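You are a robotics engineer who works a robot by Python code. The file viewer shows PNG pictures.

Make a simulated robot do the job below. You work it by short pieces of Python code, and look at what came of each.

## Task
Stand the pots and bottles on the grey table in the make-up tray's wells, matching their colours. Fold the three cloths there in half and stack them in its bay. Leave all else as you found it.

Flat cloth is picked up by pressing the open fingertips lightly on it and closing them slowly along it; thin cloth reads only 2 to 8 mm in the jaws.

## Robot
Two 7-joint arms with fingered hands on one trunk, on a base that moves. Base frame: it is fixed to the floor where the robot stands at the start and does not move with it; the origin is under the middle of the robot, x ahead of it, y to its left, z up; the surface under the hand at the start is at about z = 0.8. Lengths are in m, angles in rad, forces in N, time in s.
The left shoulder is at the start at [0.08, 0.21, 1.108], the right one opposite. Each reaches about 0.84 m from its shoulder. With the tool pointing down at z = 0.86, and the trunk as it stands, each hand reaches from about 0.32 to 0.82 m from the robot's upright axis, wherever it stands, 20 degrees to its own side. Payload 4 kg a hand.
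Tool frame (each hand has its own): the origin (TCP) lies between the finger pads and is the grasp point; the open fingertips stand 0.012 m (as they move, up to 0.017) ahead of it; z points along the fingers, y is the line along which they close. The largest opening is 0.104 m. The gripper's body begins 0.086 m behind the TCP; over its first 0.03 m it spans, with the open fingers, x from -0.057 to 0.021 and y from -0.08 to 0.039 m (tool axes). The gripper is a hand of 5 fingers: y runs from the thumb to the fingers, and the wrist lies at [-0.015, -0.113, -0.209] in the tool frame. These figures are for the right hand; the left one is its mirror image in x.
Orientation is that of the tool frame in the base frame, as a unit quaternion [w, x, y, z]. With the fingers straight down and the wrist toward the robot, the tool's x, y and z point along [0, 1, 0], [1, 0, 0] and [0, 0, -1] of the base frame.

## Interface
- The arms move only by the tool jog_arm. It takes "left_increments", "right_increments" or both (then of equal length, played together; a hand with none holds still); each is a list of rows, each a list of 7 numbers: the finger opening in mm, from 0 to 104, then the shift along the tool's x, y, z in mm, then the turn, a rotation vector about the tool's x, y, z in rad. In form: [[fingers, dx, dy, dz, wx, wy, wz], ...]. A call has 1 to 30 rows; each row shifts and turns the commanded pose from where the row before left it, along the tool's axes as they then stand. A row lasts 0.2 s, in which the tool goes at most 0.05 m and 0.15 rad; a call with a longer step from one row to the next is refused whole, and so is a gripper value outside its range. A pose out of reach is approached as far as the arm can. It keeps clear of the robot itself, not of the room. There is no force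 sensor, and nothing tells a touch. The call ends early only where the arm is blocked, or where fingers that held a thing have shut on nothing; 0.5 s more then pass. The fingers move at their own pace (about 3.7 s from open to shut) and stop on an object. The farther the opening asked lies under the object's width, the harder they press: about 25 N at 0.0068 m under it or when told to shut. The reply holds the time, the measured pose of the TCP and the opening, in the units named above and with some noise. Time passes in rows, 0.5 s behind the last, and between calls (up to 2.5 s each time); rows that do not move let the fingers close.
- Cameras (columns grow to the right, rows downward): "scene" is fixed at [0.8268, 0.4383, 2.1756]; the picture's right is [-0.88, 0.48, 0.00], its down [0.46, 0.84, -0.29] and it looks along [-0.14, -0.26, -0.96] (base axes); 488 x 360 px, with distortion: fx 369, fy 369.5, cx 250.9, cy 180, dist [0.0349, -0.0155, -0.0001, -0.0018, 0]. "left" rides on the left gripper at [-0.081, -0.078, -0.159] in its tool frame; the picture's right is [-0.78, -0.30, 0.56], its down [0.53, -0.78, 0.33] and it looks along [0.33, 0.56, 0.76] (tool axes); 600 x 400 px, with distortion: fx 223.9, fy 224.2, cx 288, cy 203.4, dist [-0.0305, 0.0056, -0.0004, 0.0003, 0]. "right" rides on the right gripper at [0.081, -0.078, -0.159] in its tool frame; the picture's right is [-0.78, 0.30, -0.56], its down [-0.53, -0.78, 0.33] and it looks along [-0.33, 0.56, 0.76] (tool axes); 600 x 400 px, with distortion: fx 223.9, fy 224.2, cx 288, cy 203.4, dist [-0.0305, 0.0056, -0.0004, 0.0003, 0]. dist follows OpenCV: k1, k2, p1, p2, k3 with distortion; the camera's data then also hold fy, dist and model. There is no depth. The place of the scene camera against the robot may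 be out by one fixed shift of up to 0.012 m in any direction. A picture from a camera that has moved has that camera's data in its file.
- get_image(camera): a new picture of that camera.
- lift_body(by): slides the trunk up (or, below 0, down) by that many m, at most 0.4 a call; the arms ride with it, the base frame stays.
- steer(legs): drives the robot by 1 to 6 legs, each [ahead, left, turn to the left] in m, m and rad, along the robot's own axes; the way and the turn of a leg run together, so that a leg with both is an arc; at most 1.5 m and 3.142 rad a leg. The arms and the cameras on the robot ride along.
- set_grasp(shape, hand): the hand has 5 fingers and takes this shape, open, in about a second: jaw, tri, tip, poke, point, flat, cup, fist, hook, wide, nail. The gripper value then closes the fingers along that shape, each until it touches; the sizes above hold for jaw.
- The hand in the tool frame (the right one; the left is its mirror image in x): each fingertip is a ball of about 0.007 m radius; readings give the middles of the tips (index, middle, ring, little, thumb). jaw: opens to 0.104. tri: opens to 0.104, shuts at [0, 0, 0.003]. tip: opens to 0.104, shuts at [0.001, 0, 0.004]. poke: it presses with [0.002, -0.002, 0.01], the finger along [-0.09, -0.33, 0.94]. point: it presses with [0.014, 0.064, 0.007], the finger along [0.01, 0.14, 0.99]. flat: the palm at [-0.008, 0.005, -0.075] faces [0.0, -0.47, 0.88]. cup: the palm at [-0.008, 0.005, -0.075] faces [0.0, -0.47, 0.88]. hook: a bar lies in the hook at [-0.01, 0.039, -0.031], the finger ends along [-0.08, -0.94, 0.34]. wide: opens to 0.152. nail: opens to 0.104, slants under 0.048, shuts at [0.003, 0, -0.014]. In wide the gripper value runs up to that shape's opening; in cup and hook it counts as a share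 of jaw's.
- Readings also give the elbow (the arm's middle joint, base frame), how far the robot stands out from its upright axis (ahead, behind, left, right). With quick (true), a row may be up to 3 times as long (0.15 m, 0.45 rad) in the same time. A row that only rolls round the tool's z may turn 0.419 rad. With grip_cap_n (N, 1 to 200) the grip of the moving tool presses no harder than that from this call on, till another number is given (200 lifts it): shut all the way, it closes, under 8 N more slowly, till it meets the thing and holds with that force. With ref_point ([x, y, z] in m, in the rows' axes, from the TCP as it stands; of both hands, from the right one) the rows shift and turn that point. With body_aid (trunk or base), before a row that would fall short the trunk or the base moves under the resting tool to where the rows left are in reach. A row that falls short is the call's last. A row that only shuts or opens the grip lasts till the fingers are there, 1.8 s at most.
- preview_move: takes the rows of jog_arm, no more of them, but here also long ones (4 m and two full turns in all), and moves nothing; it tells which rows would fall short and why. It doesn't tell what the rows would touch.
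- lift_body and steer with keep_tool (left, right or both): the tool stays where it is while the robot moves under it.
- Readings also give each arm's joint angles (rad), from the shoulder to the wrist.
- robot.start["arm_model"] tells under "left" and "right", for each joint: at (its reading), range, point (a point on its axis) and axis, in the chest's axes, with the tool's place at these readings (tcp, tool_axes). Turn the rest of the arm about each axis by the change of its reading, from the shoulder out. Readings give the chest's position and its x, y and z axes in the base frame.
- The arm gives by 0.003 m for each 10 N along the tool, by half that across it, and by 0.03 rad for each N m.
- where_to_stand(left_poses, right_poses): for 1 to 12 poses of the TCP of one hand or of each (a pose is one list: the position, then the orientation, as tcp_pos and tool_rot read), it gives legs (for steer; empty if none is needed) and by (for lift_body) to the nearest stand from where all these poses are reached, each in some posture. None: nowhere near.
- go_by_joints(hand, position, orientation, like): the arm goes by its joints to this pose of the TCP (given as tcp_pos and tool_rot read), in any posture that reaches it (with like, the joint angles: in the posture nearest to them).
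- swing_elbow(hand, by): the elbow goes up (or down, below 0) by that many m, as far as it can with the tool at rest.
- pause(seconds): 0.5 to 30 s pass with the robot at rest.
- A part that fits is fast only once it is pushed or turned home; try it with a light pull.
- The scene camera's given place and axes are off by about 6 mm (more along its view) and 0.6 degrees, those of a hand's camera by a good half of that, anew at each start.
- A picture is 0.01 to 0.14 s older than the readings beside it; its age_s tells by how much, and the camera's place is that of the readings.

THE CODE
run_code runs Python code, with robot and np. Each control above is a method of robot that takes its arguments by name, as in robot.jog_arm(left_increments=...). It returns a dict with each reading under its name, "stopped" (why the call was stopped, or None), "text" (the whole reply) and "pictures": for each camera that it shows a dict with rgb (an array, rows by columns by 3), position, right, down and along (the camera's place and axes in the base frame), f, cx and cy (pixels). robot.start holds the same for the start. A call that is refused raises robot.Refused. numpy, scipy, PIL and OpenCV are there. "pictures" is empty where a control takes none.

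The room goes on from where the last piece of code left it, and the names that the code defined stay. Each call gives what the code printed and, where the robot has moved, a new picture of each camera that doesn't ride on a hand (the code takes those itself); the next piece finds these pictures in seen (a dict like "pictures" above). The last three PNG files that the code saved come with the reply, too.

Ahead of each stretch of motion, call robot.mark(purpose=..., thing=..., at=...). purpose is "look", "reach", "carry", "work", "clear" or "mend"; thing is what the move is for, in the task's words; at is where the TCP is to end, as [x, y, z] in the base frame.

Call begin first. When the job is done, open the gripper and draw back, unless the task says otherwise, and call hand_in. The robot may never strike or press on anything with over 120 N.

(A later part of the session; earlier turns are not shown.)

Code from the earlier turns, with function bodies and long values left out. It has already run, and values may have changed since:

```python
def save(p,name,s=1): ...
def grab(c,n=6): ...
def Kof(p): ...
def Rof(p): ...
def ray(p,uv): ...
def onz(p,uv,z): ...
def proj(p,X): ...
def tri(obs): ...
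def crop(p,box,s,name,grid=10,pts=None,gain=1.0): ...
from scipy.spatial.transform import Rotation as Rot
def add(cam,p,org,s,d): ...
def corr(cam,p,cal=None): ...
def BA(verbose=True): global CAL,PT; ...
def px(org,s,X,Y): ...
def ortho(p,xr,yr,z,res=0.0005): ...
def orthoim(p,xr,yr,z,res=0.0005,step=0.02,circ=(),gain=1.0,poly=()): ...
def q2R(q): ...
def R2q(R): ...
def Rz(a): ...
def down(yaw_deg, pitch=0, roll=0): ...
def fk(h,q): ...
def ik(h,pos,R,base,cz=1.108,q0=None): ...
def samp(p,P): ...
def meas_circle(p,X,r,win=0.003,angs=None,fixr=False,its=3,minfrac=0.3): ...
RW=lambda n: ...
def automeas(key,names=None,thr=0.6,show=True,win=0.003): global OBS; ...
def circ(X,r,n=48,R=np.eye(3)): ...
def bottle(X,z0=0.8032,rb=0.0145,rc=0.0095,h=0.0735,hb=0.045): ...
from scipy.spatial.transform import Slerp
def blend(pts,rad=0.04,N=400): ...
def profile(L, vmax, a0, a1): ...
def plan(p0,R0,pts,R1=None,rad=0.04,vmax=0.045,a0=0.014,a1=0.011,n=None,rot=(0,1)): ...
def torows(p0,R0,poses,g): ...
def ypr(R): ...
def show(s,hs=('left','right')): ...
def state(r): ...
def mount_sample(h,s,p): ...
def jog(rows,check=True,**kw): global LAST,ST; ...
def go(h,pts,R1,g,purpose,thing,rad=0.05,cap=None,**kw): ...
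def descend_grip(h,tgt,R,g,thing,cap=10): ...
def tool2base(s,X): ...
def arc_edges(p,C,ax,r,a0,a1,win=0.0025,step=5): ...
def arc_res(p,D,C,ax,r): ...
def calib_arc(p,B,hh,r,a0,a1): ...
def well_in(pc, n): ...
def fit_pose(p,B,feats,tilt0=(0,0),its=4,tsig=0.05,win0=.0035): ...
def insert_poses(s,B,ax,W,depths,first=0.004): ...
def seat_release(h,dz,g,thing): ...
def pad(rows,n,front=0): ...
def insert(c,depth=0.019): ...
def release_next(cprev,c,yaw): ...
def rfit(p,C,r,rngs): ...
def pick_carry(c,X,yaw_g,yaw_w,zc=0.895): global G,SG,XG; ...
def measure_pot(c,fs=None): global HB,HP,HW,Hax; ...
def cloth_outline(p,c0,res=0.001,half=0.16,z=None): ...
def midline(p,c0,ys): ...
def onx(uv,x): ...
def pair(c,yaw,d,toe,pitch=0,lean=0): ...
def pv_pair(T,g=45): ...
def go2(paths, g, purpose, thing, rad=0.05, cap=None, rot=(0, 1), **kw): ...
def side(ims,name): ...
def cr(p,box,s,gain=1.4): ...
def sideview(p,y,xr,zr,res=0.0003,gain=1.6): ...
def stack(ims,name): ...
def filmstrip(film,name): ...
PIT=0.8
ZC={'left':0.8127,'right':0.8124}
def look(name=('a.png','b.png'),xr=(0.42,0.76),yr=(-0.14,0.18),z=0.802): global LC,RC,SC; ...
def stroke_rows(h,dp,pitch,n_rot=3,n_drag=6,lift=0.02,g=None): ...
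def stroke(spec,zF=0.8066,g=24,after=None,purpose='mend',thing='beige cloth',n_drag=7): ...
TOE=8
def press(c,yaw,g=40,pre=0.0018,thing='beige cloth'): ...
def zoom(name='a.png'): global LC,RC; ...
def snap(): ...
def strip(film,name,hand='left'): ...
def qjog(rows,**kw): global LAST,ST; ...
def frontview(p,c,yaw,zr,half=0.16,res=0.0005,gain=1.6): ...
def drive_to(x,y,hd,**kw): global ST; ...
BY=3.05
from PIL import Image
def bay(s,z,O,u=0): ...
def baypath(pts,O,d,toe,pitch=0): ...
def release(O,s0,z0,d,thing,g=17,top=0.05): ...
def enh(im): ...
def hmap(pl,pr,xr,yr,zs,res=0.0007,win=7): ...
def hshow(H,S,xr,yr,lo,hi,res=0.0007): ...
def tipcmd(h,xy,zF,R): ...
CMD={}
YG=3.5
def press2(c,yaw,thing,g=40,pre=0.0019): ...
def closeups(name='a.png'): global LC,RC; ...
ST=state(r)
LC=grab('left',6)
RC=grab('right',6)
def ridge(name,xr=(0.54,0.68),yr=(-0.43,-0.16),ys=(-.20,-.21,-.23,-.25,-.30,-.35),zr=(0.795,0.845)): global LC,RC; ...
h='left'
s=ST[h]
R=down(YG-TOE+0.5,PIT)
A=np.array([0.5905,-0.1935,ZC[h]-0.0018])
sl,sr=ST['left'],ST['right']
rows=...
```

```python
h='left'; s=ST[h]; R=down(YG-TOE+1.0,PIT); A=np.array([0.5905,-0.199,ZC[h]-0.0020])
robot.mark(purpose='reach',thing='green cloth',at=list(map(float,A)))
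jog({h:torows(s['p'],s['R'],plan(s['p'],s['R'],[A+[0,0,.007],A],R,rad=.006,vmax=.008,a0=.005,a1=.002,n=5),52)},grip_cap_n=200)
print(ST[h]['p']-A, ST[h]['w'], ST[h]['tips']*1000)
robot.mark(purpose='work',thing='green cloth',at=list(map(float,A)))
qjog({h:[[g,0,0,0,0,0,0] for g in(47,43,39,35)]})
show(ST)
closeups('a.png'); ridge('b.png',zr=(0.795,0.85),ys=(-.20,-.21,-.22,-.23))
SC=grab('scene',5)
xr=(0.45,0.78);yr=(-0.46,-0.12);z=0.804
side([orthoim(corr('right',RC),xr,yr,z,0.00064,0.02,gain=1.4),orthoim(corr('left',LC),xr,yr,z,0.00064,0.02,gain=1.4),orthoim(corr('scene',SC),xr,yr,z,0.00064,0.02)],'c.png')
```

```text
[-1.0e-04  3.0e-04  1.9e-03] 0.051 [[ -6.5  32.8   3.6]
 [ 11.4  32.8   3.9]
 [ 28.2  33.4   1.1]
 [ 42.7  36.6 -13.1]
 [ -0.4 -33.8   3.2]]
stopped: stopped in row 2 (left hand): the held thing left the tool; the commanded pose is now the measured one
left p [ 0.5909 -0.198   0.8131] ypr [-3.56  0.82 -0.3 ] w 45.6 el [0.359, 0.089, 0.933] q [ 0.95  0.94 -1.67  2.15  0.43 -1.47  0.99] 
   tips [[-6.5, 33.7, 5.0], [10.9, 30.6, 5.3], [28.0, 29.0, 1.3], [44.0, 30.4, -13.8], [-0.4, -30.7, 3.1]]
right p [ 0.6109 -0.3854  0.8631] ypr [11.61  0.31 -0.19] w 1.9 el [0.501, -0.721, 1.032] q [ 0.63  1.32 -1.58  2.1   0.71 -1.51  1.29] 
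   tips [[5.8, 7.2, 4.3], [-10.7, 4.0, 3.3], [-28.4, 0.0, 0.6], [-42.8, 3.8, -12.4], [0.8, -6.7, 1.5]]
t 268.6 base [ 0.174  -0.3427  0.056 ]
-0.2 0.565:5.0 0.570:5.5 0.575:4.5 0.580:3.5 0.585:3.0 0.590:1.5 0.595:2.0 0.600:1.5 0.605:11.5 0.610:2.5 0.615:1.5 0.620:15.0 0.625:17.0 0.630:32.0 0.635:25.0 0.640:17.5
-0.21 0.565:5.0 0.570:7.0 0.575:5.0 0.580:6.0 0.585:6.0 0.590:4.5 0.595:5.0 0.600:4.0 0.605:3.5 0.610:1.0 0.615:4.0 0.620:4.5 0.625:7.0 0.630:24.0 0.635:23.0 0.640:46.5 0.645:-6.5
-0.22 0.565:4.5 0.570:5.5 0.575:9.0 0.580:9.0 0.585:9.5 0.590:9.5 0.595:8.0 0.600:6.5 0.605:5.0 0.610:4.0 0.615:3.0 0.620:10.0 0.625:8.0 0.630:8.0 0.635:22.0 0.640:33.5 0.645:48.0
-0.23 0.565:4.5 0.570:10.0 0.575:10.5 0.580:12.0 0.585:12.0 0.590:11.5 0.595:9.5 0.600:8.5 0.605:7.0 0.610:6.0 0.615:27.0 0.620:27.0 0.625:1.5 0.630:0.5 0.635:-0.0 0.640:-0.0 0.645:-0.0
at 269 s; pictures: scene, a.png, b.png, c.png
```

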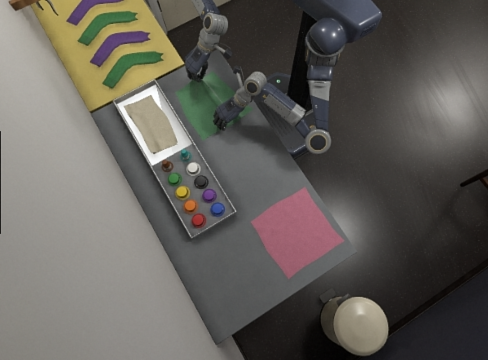

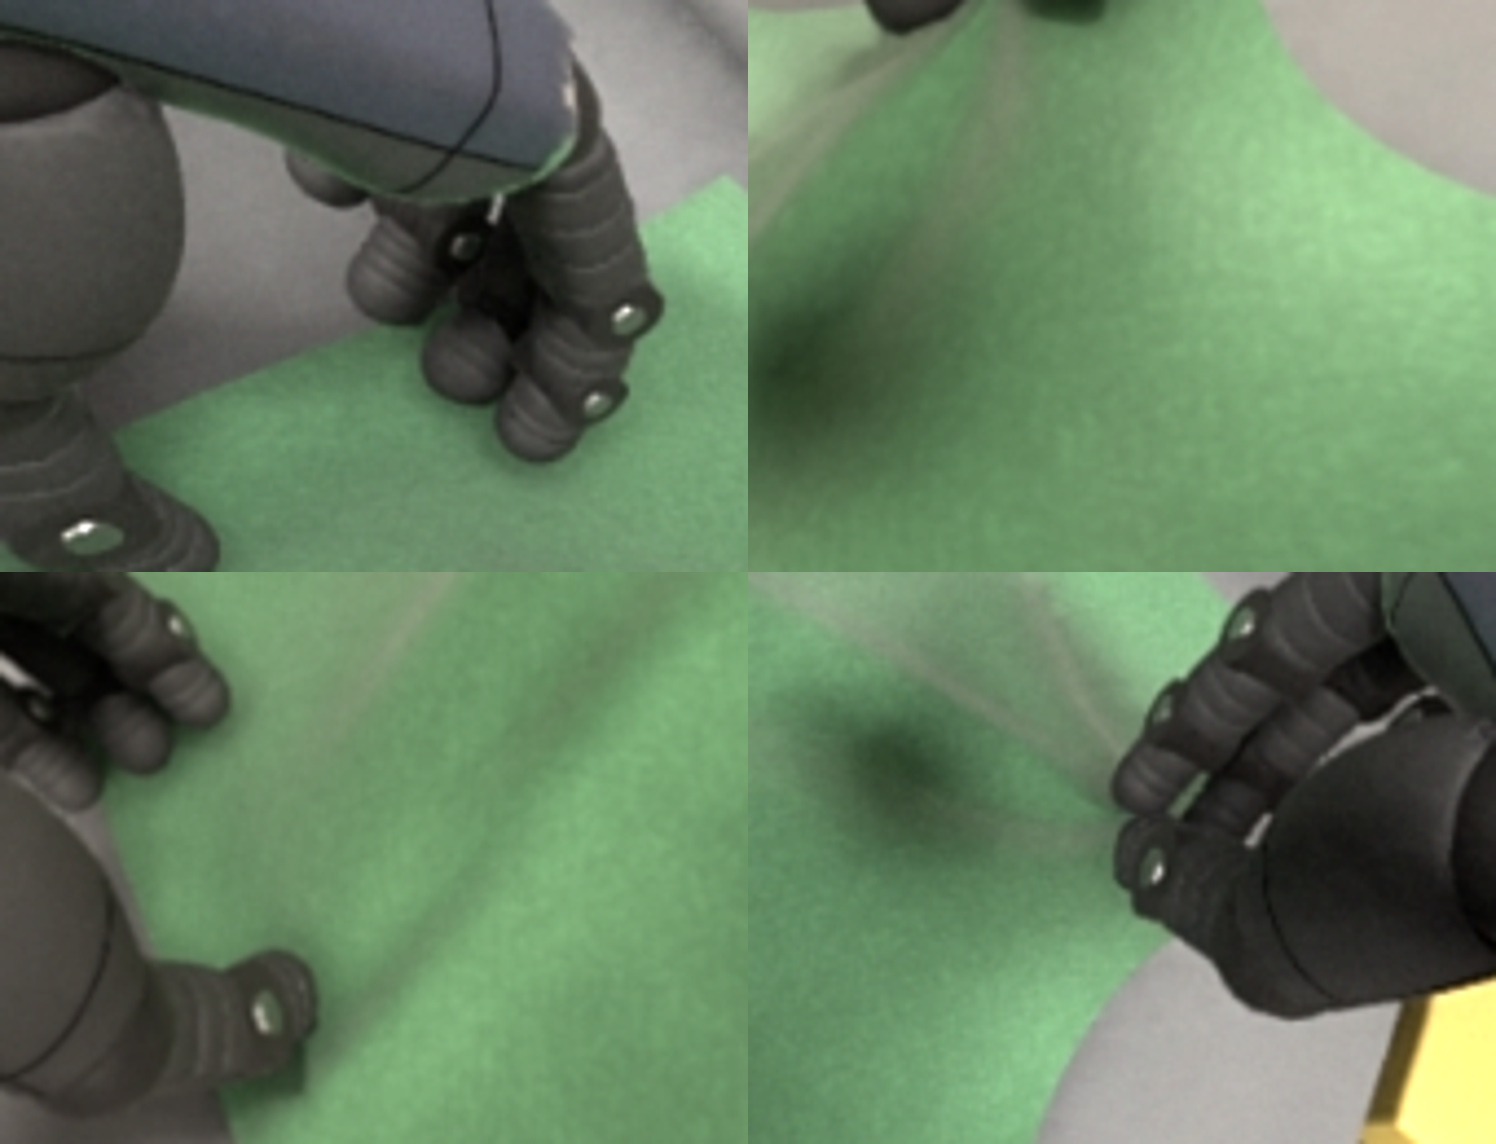

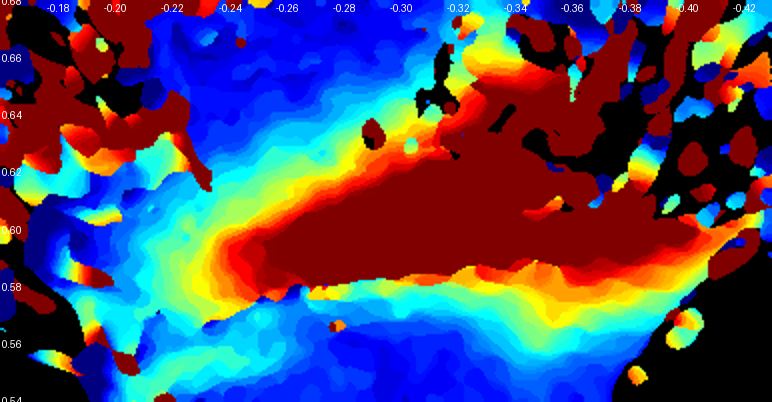

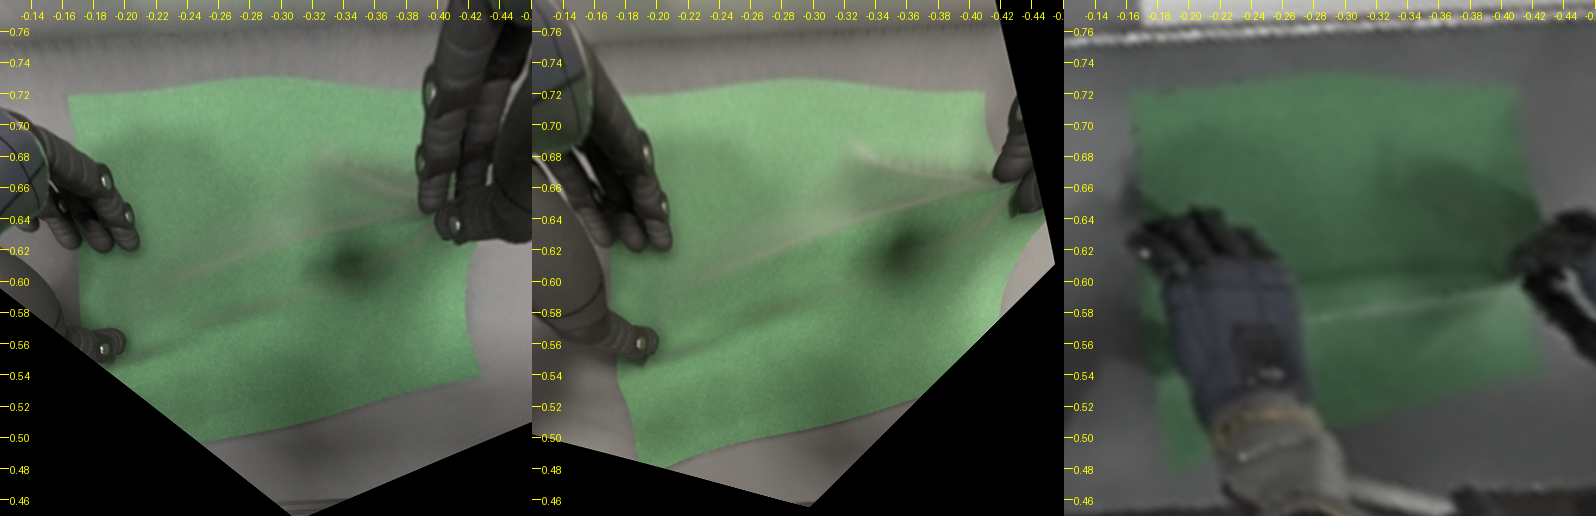

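```python
h='left'; s=ST[h]; th=s['tips'][4]; P0=s['p']+s['R']@th; print(P0)
R=down(YG-TOE+1.0,9.0)
fw=Rz(np.radians(0))@np.array([1.,0,0])
a=np.r_[P0[:2],0.8075]
poses=[]
Rs=Slerp([0,1],Rot.from_matrix([s['R'],R]))([.5,1]).as_matrix()
poses.append((P0-Rs[0]@th+[0,0,-.0003],Rs[0])); poses.append((a-R@th,R))
for t in(.08,.25,.5,.75,.92,1): poses.append((a+fw*.026*t-R@th,R))
robot.mark(purpose='mend',thing='green cloth',at=list(map(float,poses[-1][0])))
qjog({h:torows(s['p'],s['R'],poses,45.6)}); CMD[h]=poses[-1]
show(ST); print(ST[h]['p']+ST[h]['R']@ST[h]['tips'][4], ST[h]['p']-CMD[h][0])
def check(ys,xr2=(0.54,0.68),yr2=(-0.43,-0.16),xr=(0.45,0.78),yr=(-0.46,-0.12)):
    closeups('a.png'); ridge('b.png',xr=xr2,yr=yr2,zr=(0.795,0.85),ys=ys)
    SC=grab('scene',5); z=0.804
    side([orthoim(corr('right',RC),xr,yr,z,0.00064,0.02,gain=1.4),orthoim(corr('left',LC),xr,yr,z,0.00064,0.02,gain=1.4),orthoim(corr('scene',SC),xr,yr,z,0.00064,0.02)],'c.png')
check((-.19,-.20,-.21,-.22,-.23))
```

```text
[ 0.56028083 -0.19651068  0.80956326]
left p [ 0.6152 -0.1985  0.8154] ypr [-3.65  8.69 -0.13] w 40.8 el [0.348, 0.089, 0.927] q [ 0.98  0.91 -1.73  2.14  0.26 -1.36  1.01] 
   tips [[-5.3, 29.7, 4.2], [10.7, 29.6, 3.6], [28.1, 30.3, 0.9], [41.0, 32.0, -13.1], [-0.9, -22.9, 2.4]]
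right p [ 0.6109 -0.3854  0.8632] ypr [11.61  0.31 -0.19] w 1.4 el [0.501, -0.721, 1.032] q [ 0.63  1.32 -1.58  2.09  0.72 -1.51  1.29] 
   tips [[5.8, 7.2, 4.3], [-10.7, 4.0, 3.3], [-28.4, 0.0, 0.6], [-41.5, 3.1, -12.5], [0.8, -6.7, 1.5]]
t 270.8 base [ 0.1741 -0.3427  0.056 ]
[ 0.59291267 -0.19798603  0.80956983] [-8.86685129e-04 -5.67061976e-04  3.56280674e-05]
-0.19 0.565:-1.0 0.570:-0.5 0.575:-0.0 0.580:-5.5 0.585:-6.5 0.590:-6.5 0.600:14.0 0.605:8.5 0.610:14.0 0.615:-0.0 0.620:20.5 0.625:17.0 0.635:7.0 0.640:12.0 0.645:11.5
-0.2 0.565:-3.5 0.570:3.5 0.575:0.5 0.580:-1.0 0.585:-4.5 0.590:-5.0 0.595:-5.5 0.600:-6.5 0.610:5.0 0.615:14.5 0.620:10.5 0.625:7.5 0.630:-4.0 0.635:2.0 0.640:2.5 0.645:1.5
-0.21 0.565:-1.0 0.570:17.0 0.575:17.0 0.580:10.5 0.585:-1.5 0.590:8.0 0.595:8.0 0.600:8.0 0.605:3.0 0.610:4.0 0.615:4.0 0.620:13.0 0.630:8.5 0.635:5.5 0.640:16.5 0.645:13.0
-0.22 0.565:-0.5 0.570:32.0 0.575:27.5 0.580:22.5 0.585:-2.0 0.590:-2.5 0.595:-2.0 0.600:1.0 0.605:1.5 0.610:3.5 0.615:1.5 0.620:15.0 0.625:6.0 0.630:1.5 0.635:23.0 0.640:18.0 0.645:15.0
-0.23 0.565:48.0 0.570:46.0 0.575:41.0 0.580:-1.5 0.585:-2.0 0.590:-1.0 0.595:-1.5 0.600:-0.5 0.605:-1.0 0.610:4.0 0.615:1.5 0.620:26.5 0.625:33.0 0.630:30.0 0.635:15.0 0.640:37.5 0.645:38.0
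at 271 s; pictures: scene, a.png, b.png, c.png
```

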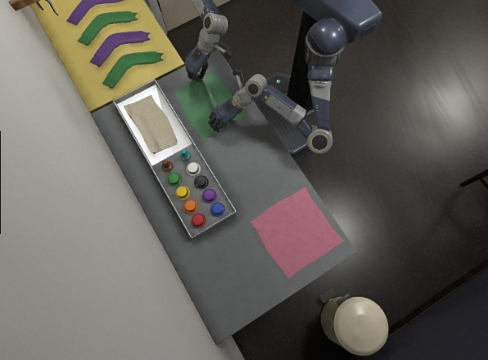

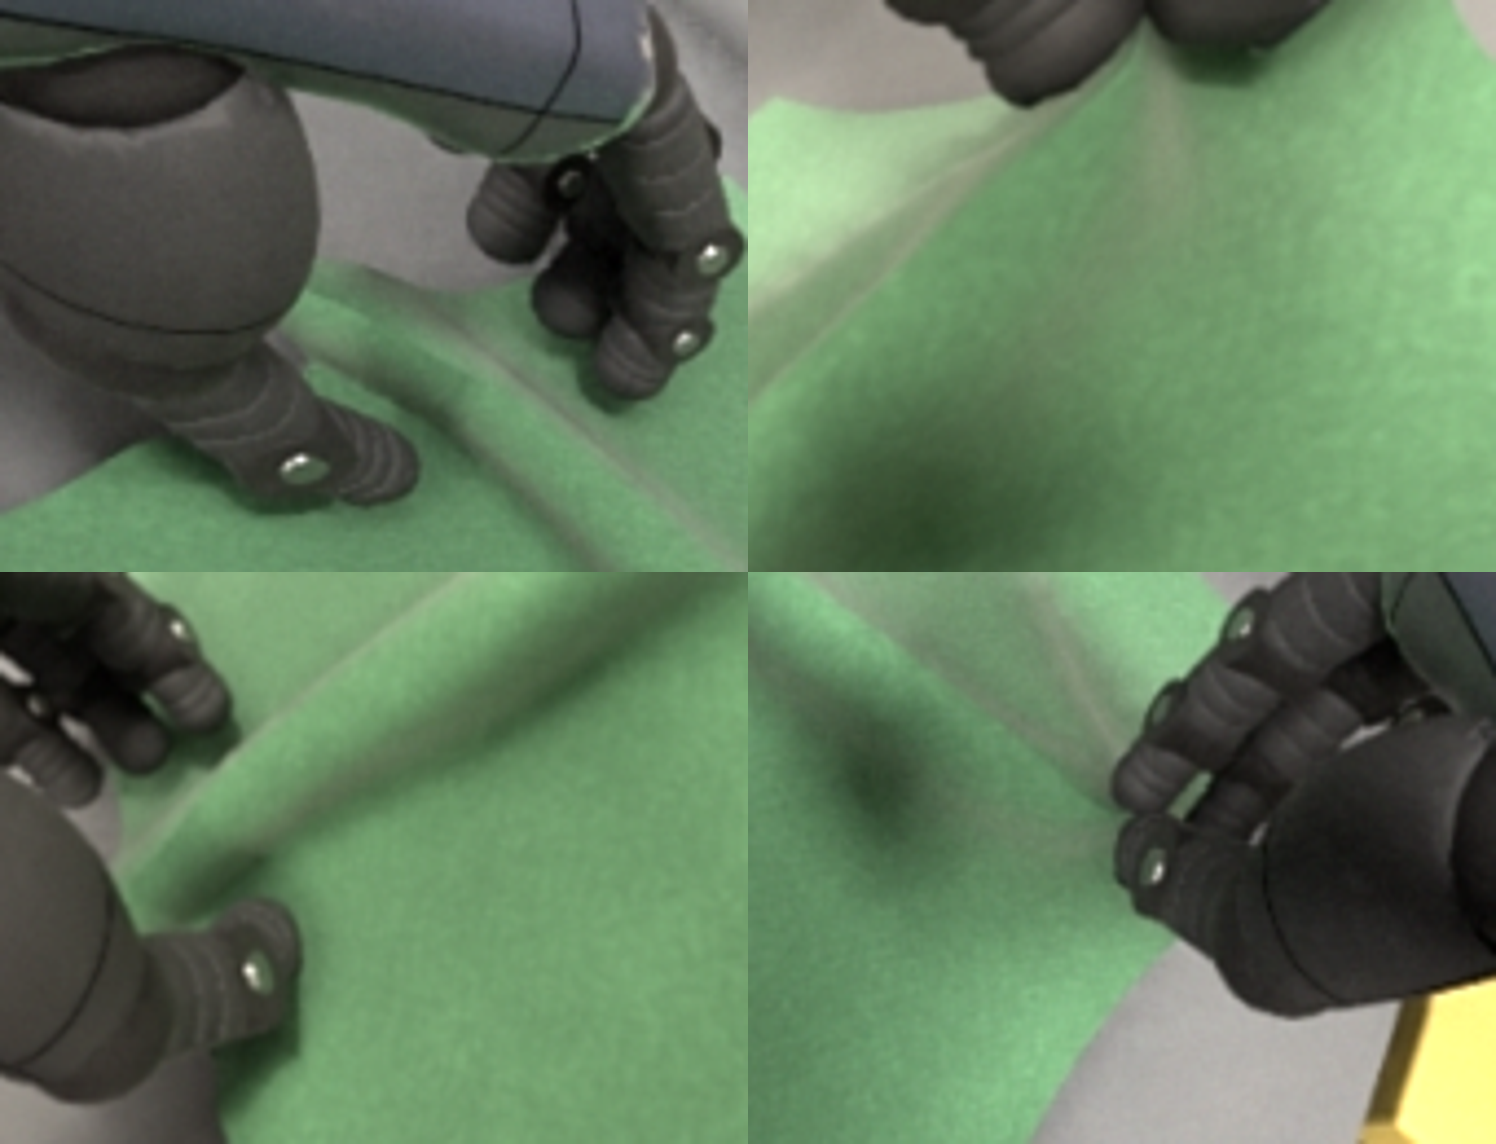

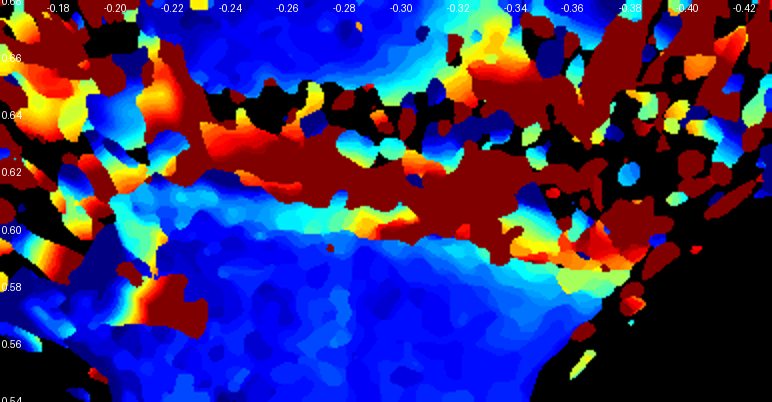

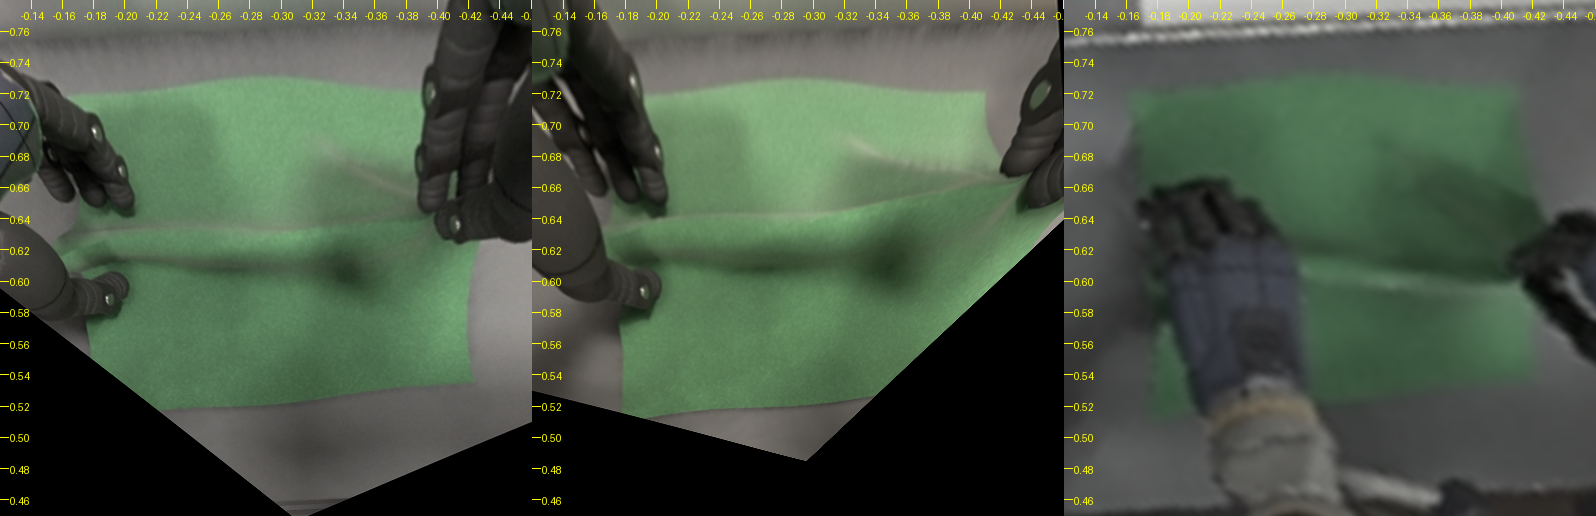

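```python
h='left'; p0,R0=CMD[h]; R=down(YG-TOE+0.5,PIT); A=np.array([0.6195,-0.198,ZC[h]+0.0012])
Rs=Slerp([0,1],Rot.from_matrix([R0,R]))([.3,.75,1]).as_matrix()
poses=[(p0+[0.001,0,.0015],Rs[0]),(A+[-.001,0,.001],Rs[1]),(A,R)]
robot.mark(purpose='reach',thing='green cloth',at=list(map(float,A)))
qjog({h:torows(p0,R0,poses,[45.6,38,30])+[[0,0,0,0,0,0,0]]},grip_cap_n=12)
show(ST); closeups('a.png')
```

```text
left p [ 0.6194 -0.1986  0.8134] ypr [-3.97  0.97  0.03] w 19.4 el [0.374, 0.084, 0.939] q [ 0.88  0.97 -1.6   2.06  0.47 -1.43  0.96] 
   tips [[-5.6, 11.9, 1.3], [11.5, 15.2, 1.6], [27.2, 13.8, 0.6], [42.7, 15.9, -12.4], [-0.6, -3.1, -1.2]]
right p [ 0.6108 -0.3854  0.8633] ypr [11.61  0.31 -0.19] w 1.4 el [0.501, -0.721, 1.033] q [ 0.63  1.32 -1.58  2.1   0.71 -1.51  1.29] 
   tips [[5.8, 7.2, 4.3], [-10.7, 4.0, 3.3], [-28.4, 0.0, 0.6], [-41.5, 3.1, -12.5], [0.8, -6.7, 1.5]]
t 272.8 base [ 0.174  -0.3427  0.056 ]
at 273 s; pictures: scene, a.png
```

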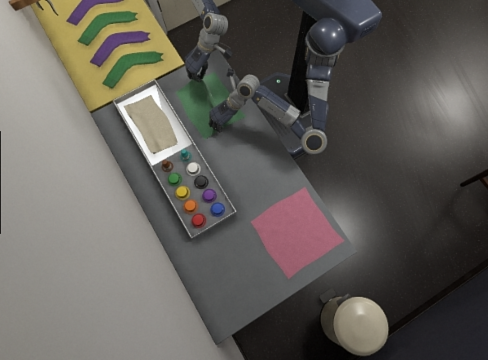

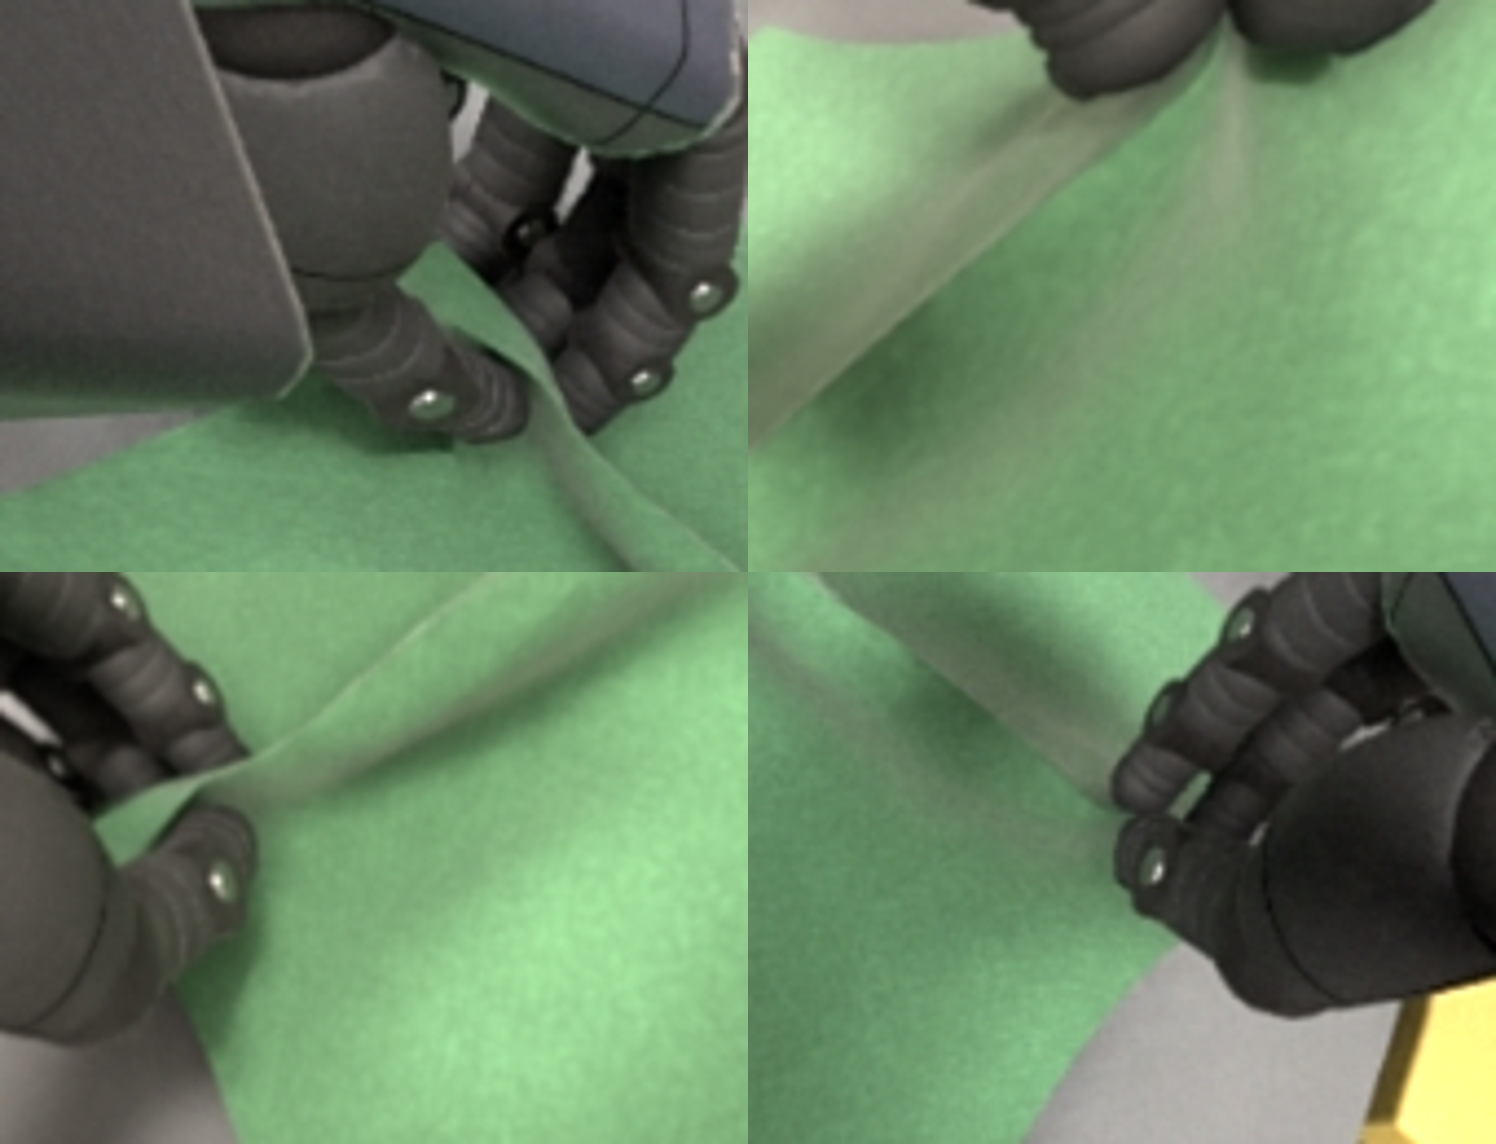

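```python
sl,sr=ST['left'],ST['right']
c0=(sl['p']+sr['p'])/2; c1=np.array([0.672,-0.322])
n=16; u=np.arange(1,n+1)/n
sm=lambda t:(1-np.cos(np.pi*np.clip(t,0,1)))/2
zl=sl['p'][2]+(0.992-sl['p'][2])*sm(u)
zr=np.maximum(sr['p'][2],zl); zr=np.maximum(zr,np.convolve(np.r_[zr[0],zr,zr[-1]],[1/3]*3,'valid')); 
d0=sl['p']-sr['p']; yaw0=np.degrees(np.arctan2(-d0[0],d0[1]))
poses={'left':[],'right':[]}
for i in range(n):
    t=sm((u[i]-.45)/.55); c=c0[:2]+(c1-c0[:2])*t
    yaw=yaw0+(BY-yaw0)*sm(u[i]/.7); dz=zr[i]-zl[i]; half=np.sqrt(.194**2-dz**2)/2
    Tt=pair([c[0],c[1],0],BY,0.097,9.5); F=Rz(np.radians(yaw))
    for h,sg,z in(('left',1,zl[i]),('right',-1,zr[i])):
        Rr=Slerp([0,1],Rot.from_matrix([ST[h]['R'],Tt[h][1]]))([sm(u[i]/.3)]).as_matrix()[0]
        poses[h].append((np.r_[c+(F@[0,sg*half,0])[:2],z],Rr))
rows={h:torows(ST[h]['p'],ST[h]['R'],poses[h],0) for h in poses}
print(np.round([p for p,R in poses['left']],4)); print(np.round([p for p,R in poses['right']],4))
robot.mark(purpose='carry',thing='green cloth',at=list(map(float,poses['right'][-1][0])))
jog(rows); show(ST)
def hang(name='b.png',back=0.004):
    global LC,RC
    LC=grab('left',3);RC=grab('right',3)
    c=(ST['left']['p']+ST['right']['p'])/2
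    side([frontview(corr('left',LC),c[:2]-[back,0],3,(0.82,1.02),half=.18),frontview(corr('right',RC),c[:2]-[back,0],3,(0.82,1.02),half=.18)],name)
    side([cr(RC,(0,0,400,400),1.9),cr(LC,(200,0,600,400),1.9)],'a.png')
hang()
```

```text
[[ 0.6192 -0.1981  0.8151]
 [ 0.6187 -0.1975  0.8202]
 [ 0.6179 -0.1966  0.8284]
 [ 0.6168 -0.1957  0.8396]
 [ 0.6156 -0.1952  0.8531]
 [ 0.6142 -0.195   0.8685]
 [ 0.6129 -0.195   0.8853]
 [ 0.6129 -0.1957  0.9027]
 [ 0.6165 -0.1981  0.9201]
 [ 0.6233 -0.202   0.9369]
 [ 0.6323 -0.2069  0.9523]
 [ 0.6424 -0.2123  0.9658]
 [ 0.652  -0.2173  0.977 ]
 [ 0.6599 -0.2215  0.9852]
 [ 0.665  -0.2242  0.9903]
 [ 0.6668 -0.2251  0.992 ]]
[[ 0.611  -0.3859  0.8633]
 [ 0.6115 -0.3865  0.8633]
 [ 0.6123 -0.3874  0.8633]
 [ 0.6134 -0.3883  0.8633]
 [ 0.6146 -0.3888  0.865 ]
 [ 0.616  -0.389   0.8724]
 [ 0.6173 -0.389   0.8855]
 [ 0.6196 -0.3895  0.9027]
 [ 0.625  -0.3919  0.9201]
 [ 0.6331 -0.3958  0.9369]
 [ 0.6427 -0.4007  0.9523]
 [ 0.6528 -0.406   0.9658]
 [ 0.6623 -0.4111  0.977 ]
 [ 0.6702 -0.4152  0.9852]
 [ 0.6754 -0.4179  0.9903]
 [ 0.6772 -0.4189  0.992 ]]
left p [ 0.6665 -0.2244  0.9913] ypr [-6.49 -0.08 -0.09] w 4.6 el [0.478, 0.053, 1.052] q [ 0.54  1.42 -1.07  1.85  0.98 -1.73  0.9 ] 
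   tips [[-6.1, 11.0, 4.3], [10.5, 8.6, 3.7], [27.6, 5.5, 1.5], [42.8, 7.0, -13.2], [-1.2, -1.9, 1.1]]
right p [ 0.6762 -0.4191  0.9918] ypr [12.59  0.23 -0.11] w 1.4 el [0.503, -0.733, 1.097] q [ 0.66  1.56 -1.19  1.87  1.12 -1.58  0.95] 
   tips [[5.8, 7.2, 4.3], [-10.7, 4.0, 3.3], [-28.4, 0.0, 0.6], [-41.5, 3.1, -12.5], [0.0, -5.4, 0.9]]
t 277.2 base [ 0.174  -0.3427  0.056 ]
at 278 s; pictures: scene, b.png, a.png
```

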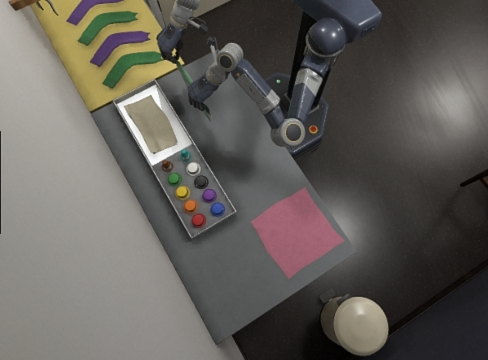

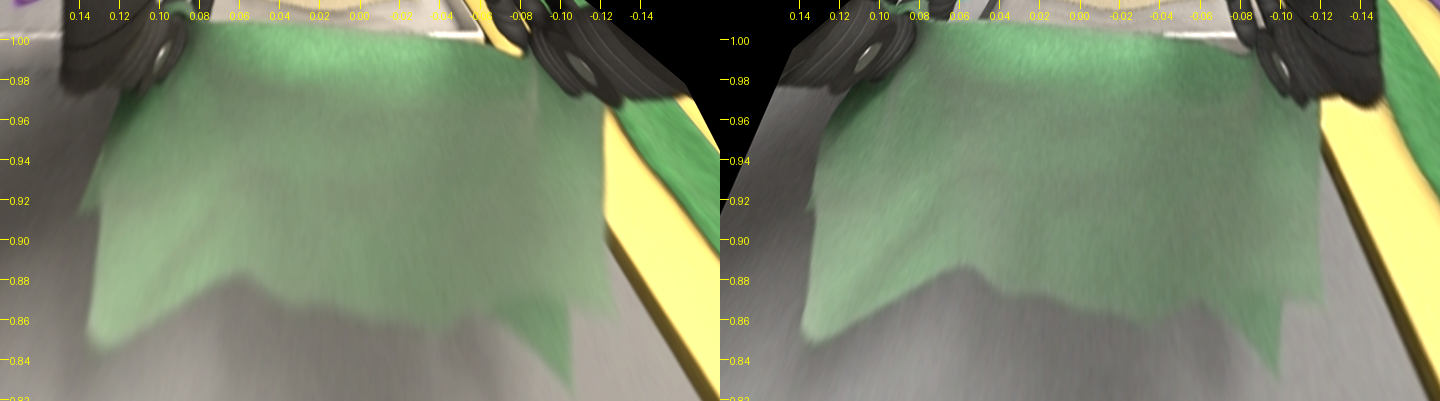

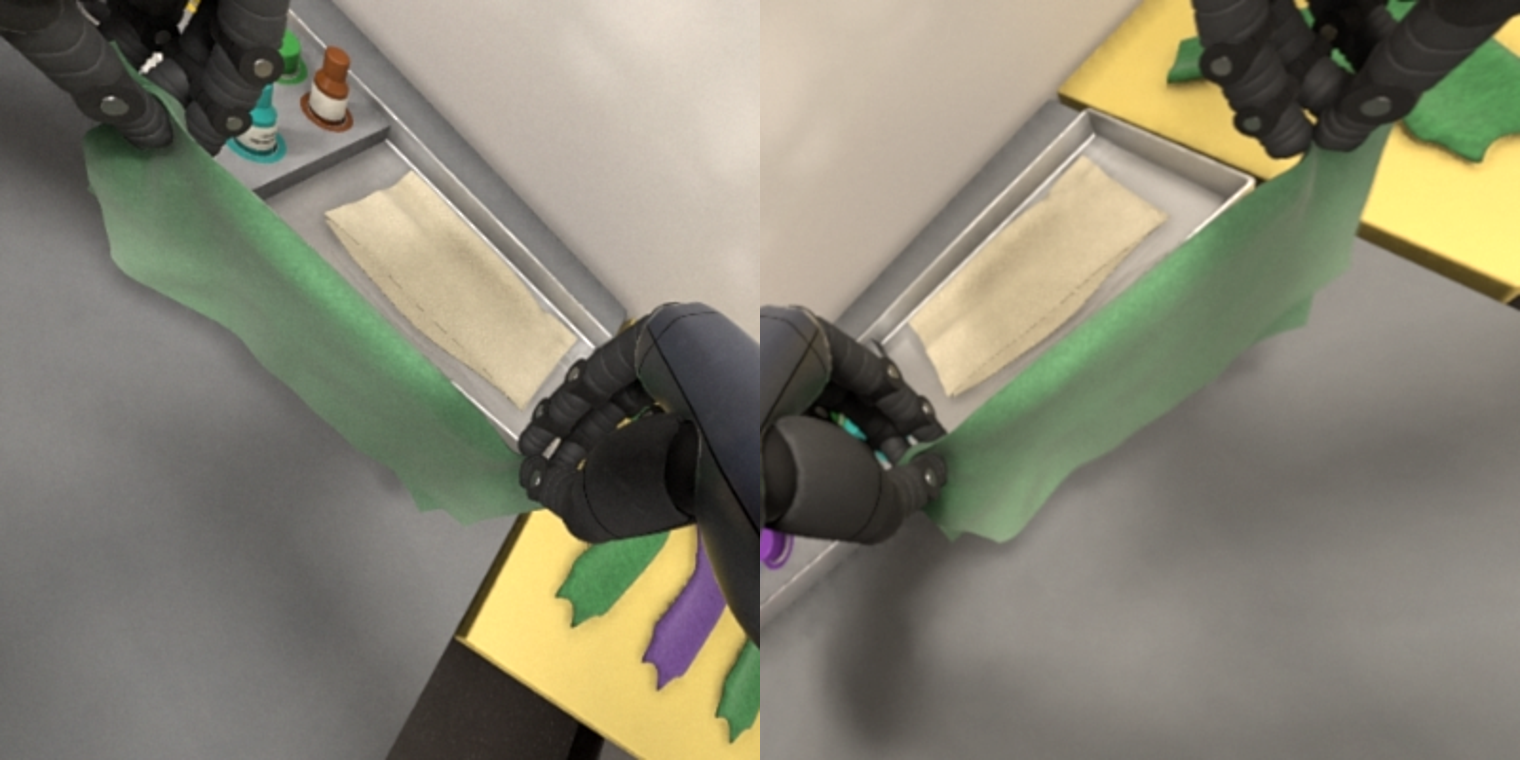

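```python
hang()
SC=grab('scene',5)
side([cr(RC,(20,40,180,200),4,1.5),cr(LC,(270,210,400,330),4,1.5)],'t1.png')
im=Image.new('RGB',(1280,1280))
im.paste(cr(RC,(20,40,180,200),4,1.5),(0,0)); im.paste(cr(LC,(260,180,420,340),4,1.5),(640,0))
im.paste(cr(RC,(170,180,330,340),4,1.5),(0,640)); im.paste(cr(LC,(420,50,580,210),4,1.5),(640,640)); im.save('c.png')
Image.open('a.png').save('a.png'); Image.open('b.png').save('b.png')
```

```text
at 278 s; pictures: c.png, a.png, b.png
```

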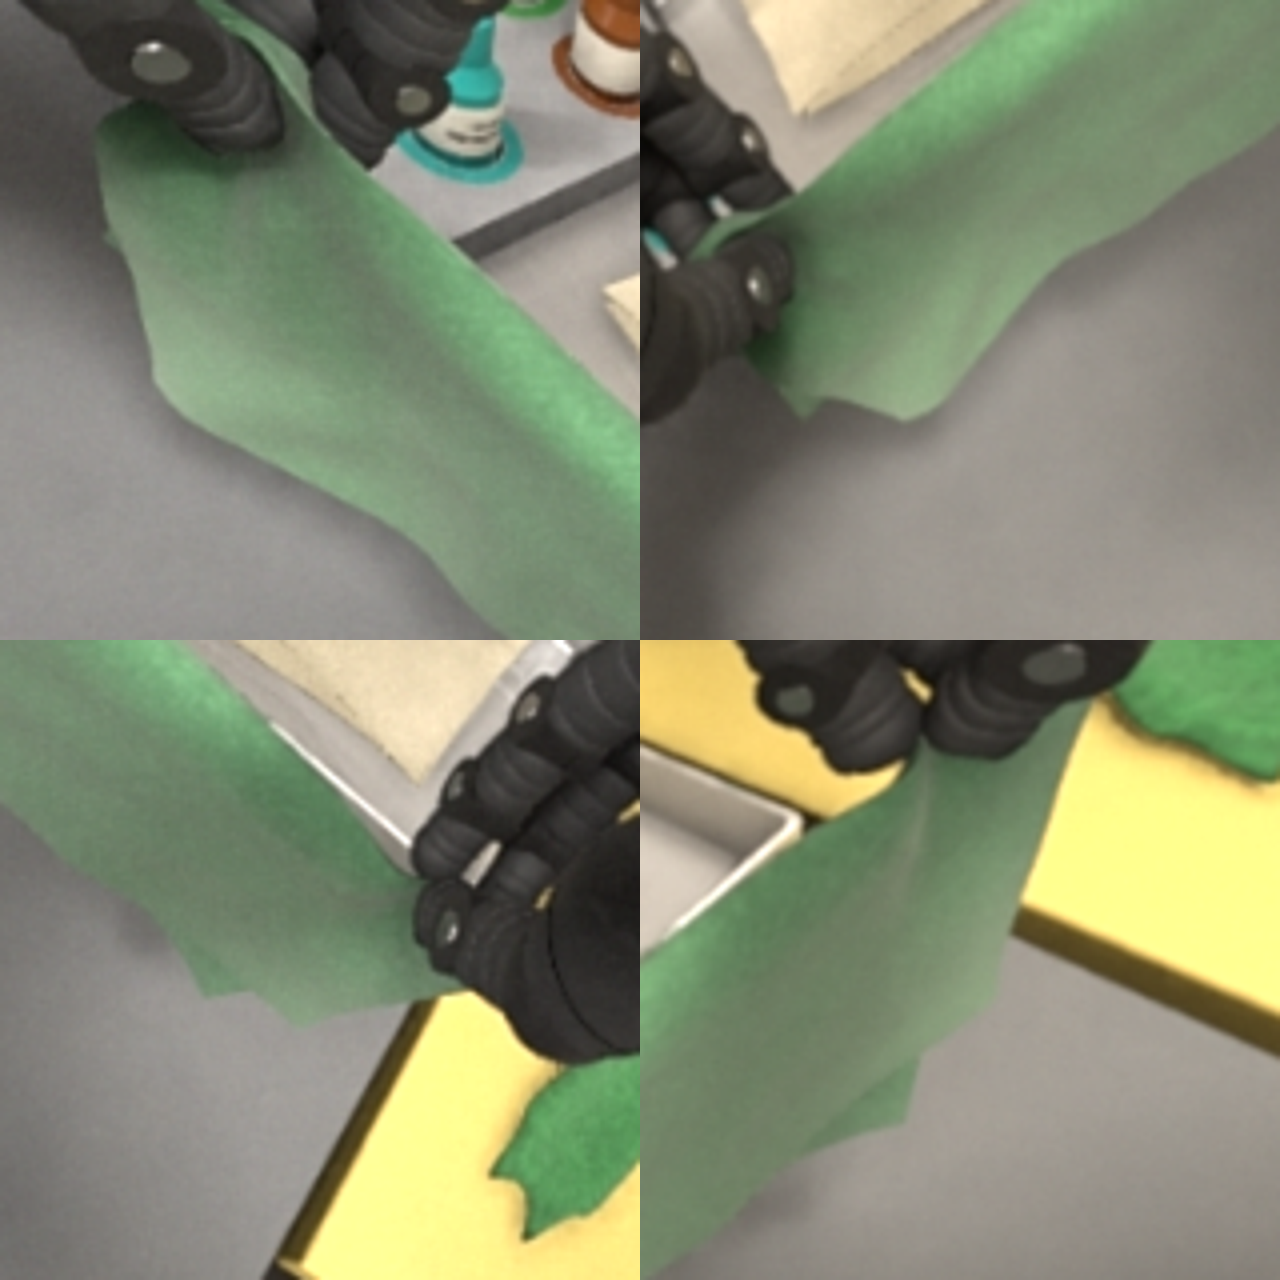

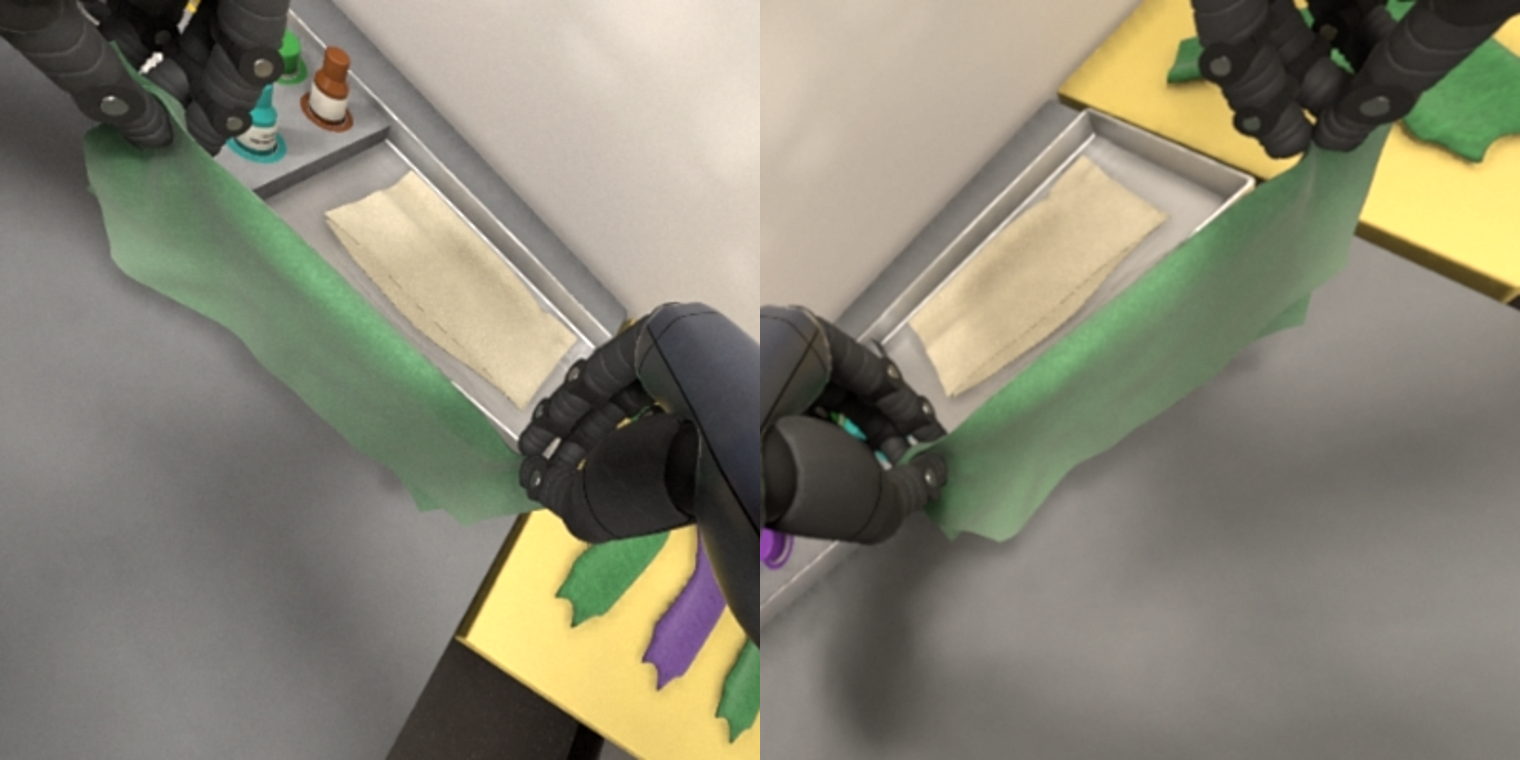

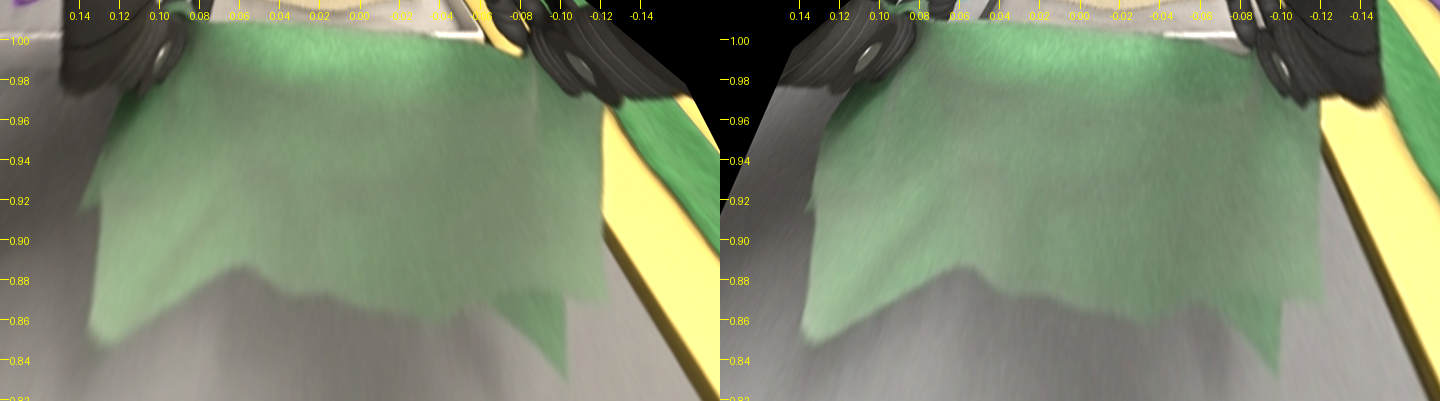

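```python
pl,pr=corr('left',LC),corr('right',RC)
pts={'nearL':(px((20,40),4,160,392),px((260,180),4,910-640,420)),
     'farL':(px((20,40),4,105,238),px((260,180),4,806-640,417)),
     'nearR':(px((170,180),4,300,1027-640),px((420,50),4,995-640,1000-640)),
     'farR':(px((170,180),4,205,997-640),px((420,50),4,905-640,1123-640)),
     'notch':(px((20,40),4,425,545),px((260,180),4,1060-640,262))}
for k,(a,b) in pts.items():
    X,e=tri([(pr,a),(pl,b)]); print(k,np.round(X,4),e, 'below pinch',round(0.989-X[2],3))
```

```text
nearL [ 0.6558 -0.1928  0.8698] [array([ 0.2, -0.1]), array([0.1, 0.2])] below pinch 0.119
farL [ 0.6632 -0.1782  0.9072] [array([-0.,  0.]), array([-0., -0.])] below pinch 0.082
nearR [ 0.6702 -0.4398  0.8804] [array([-0.1,  0.2]), array([-0.2, -0.2])] below pinch 0.109
farR [ 0.6666 -0.4158  0.8521] [array([-0.2,  0.2]), array([-0.3, -0.2])] below pinch 0.137
notch [ 0.6705 -0.2606  0.8705] [array([-0.4,  0.3]), array([-0.3, -0.3])] below pinch 0.119
at 278 s; pictures: none, as the robot has not moved
```

```python
OG=np.array([0.770,-0.332])
def hp(h,s,z,O,d=0.097,toe=9.5,pitch=0): return pair(bay(s,z,O),BY,d,toe,pitch)[h]
def lay(spec,O,purpose,thing,d=0.097,toe=9.5,**kw):
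    pth={h:([hp(h,s,z,O,d,toe)[0] for s,z in v],hp(h,0,0,O,d,toe)[1]) for h,v in spec.items()}
    return go2(pth,0,purpose,thing,**kw)
lay({'left':[(0.023,0.998),(0.023,0.958)],'right':[(0.027,0.996),(0.027,0.951)]},OG,'carry','green cloth',rad=0.025,vmax=0.02,a0=0.005,a1=0.004)
show(ST)
robot.pause(seconds=0.5)
look(xr=(0.74,1.0),yr=(-0.50,-0.14),z=0.809)
```

```text
left p [ 0.7889 -0.2345  0.9583] ypr [-6.49 -0.08 -0.09] w 4.6 el [0.505, 0.012, 1.053] q [ 0.38  1.42 -1.14  1.36  0.9  -1.45  0.67] 
   tips [[-6.1, 11.0, 4.3], [10.5, 8.6, 3.7], [27.6, 5.5, 1.5], [42.8, 7.0, -13.2], [-1.2, -1.9, 1.1]]
right p [ 0.8027 -0.4273  0.9508] ypr [12.59 -0.09 -0.07] w 1.4 el [0.524, -0.701, 1.077] q [ 0.53  1.49 -1.27  1.39  1.04 -1.33  0.65] 
   tips [[5.8, 7.2, 4.3], [-10.7, 4.0, 3.3], [-28.4, 0.0, 0.6], [-41.5, 3.1, -12.5], [0.0, -5.4, 0.9]]
t 280.5 base [ 0.174  -0.3427  0.056 ]
at 281 s; pictures: scene, a.png, b.png
```

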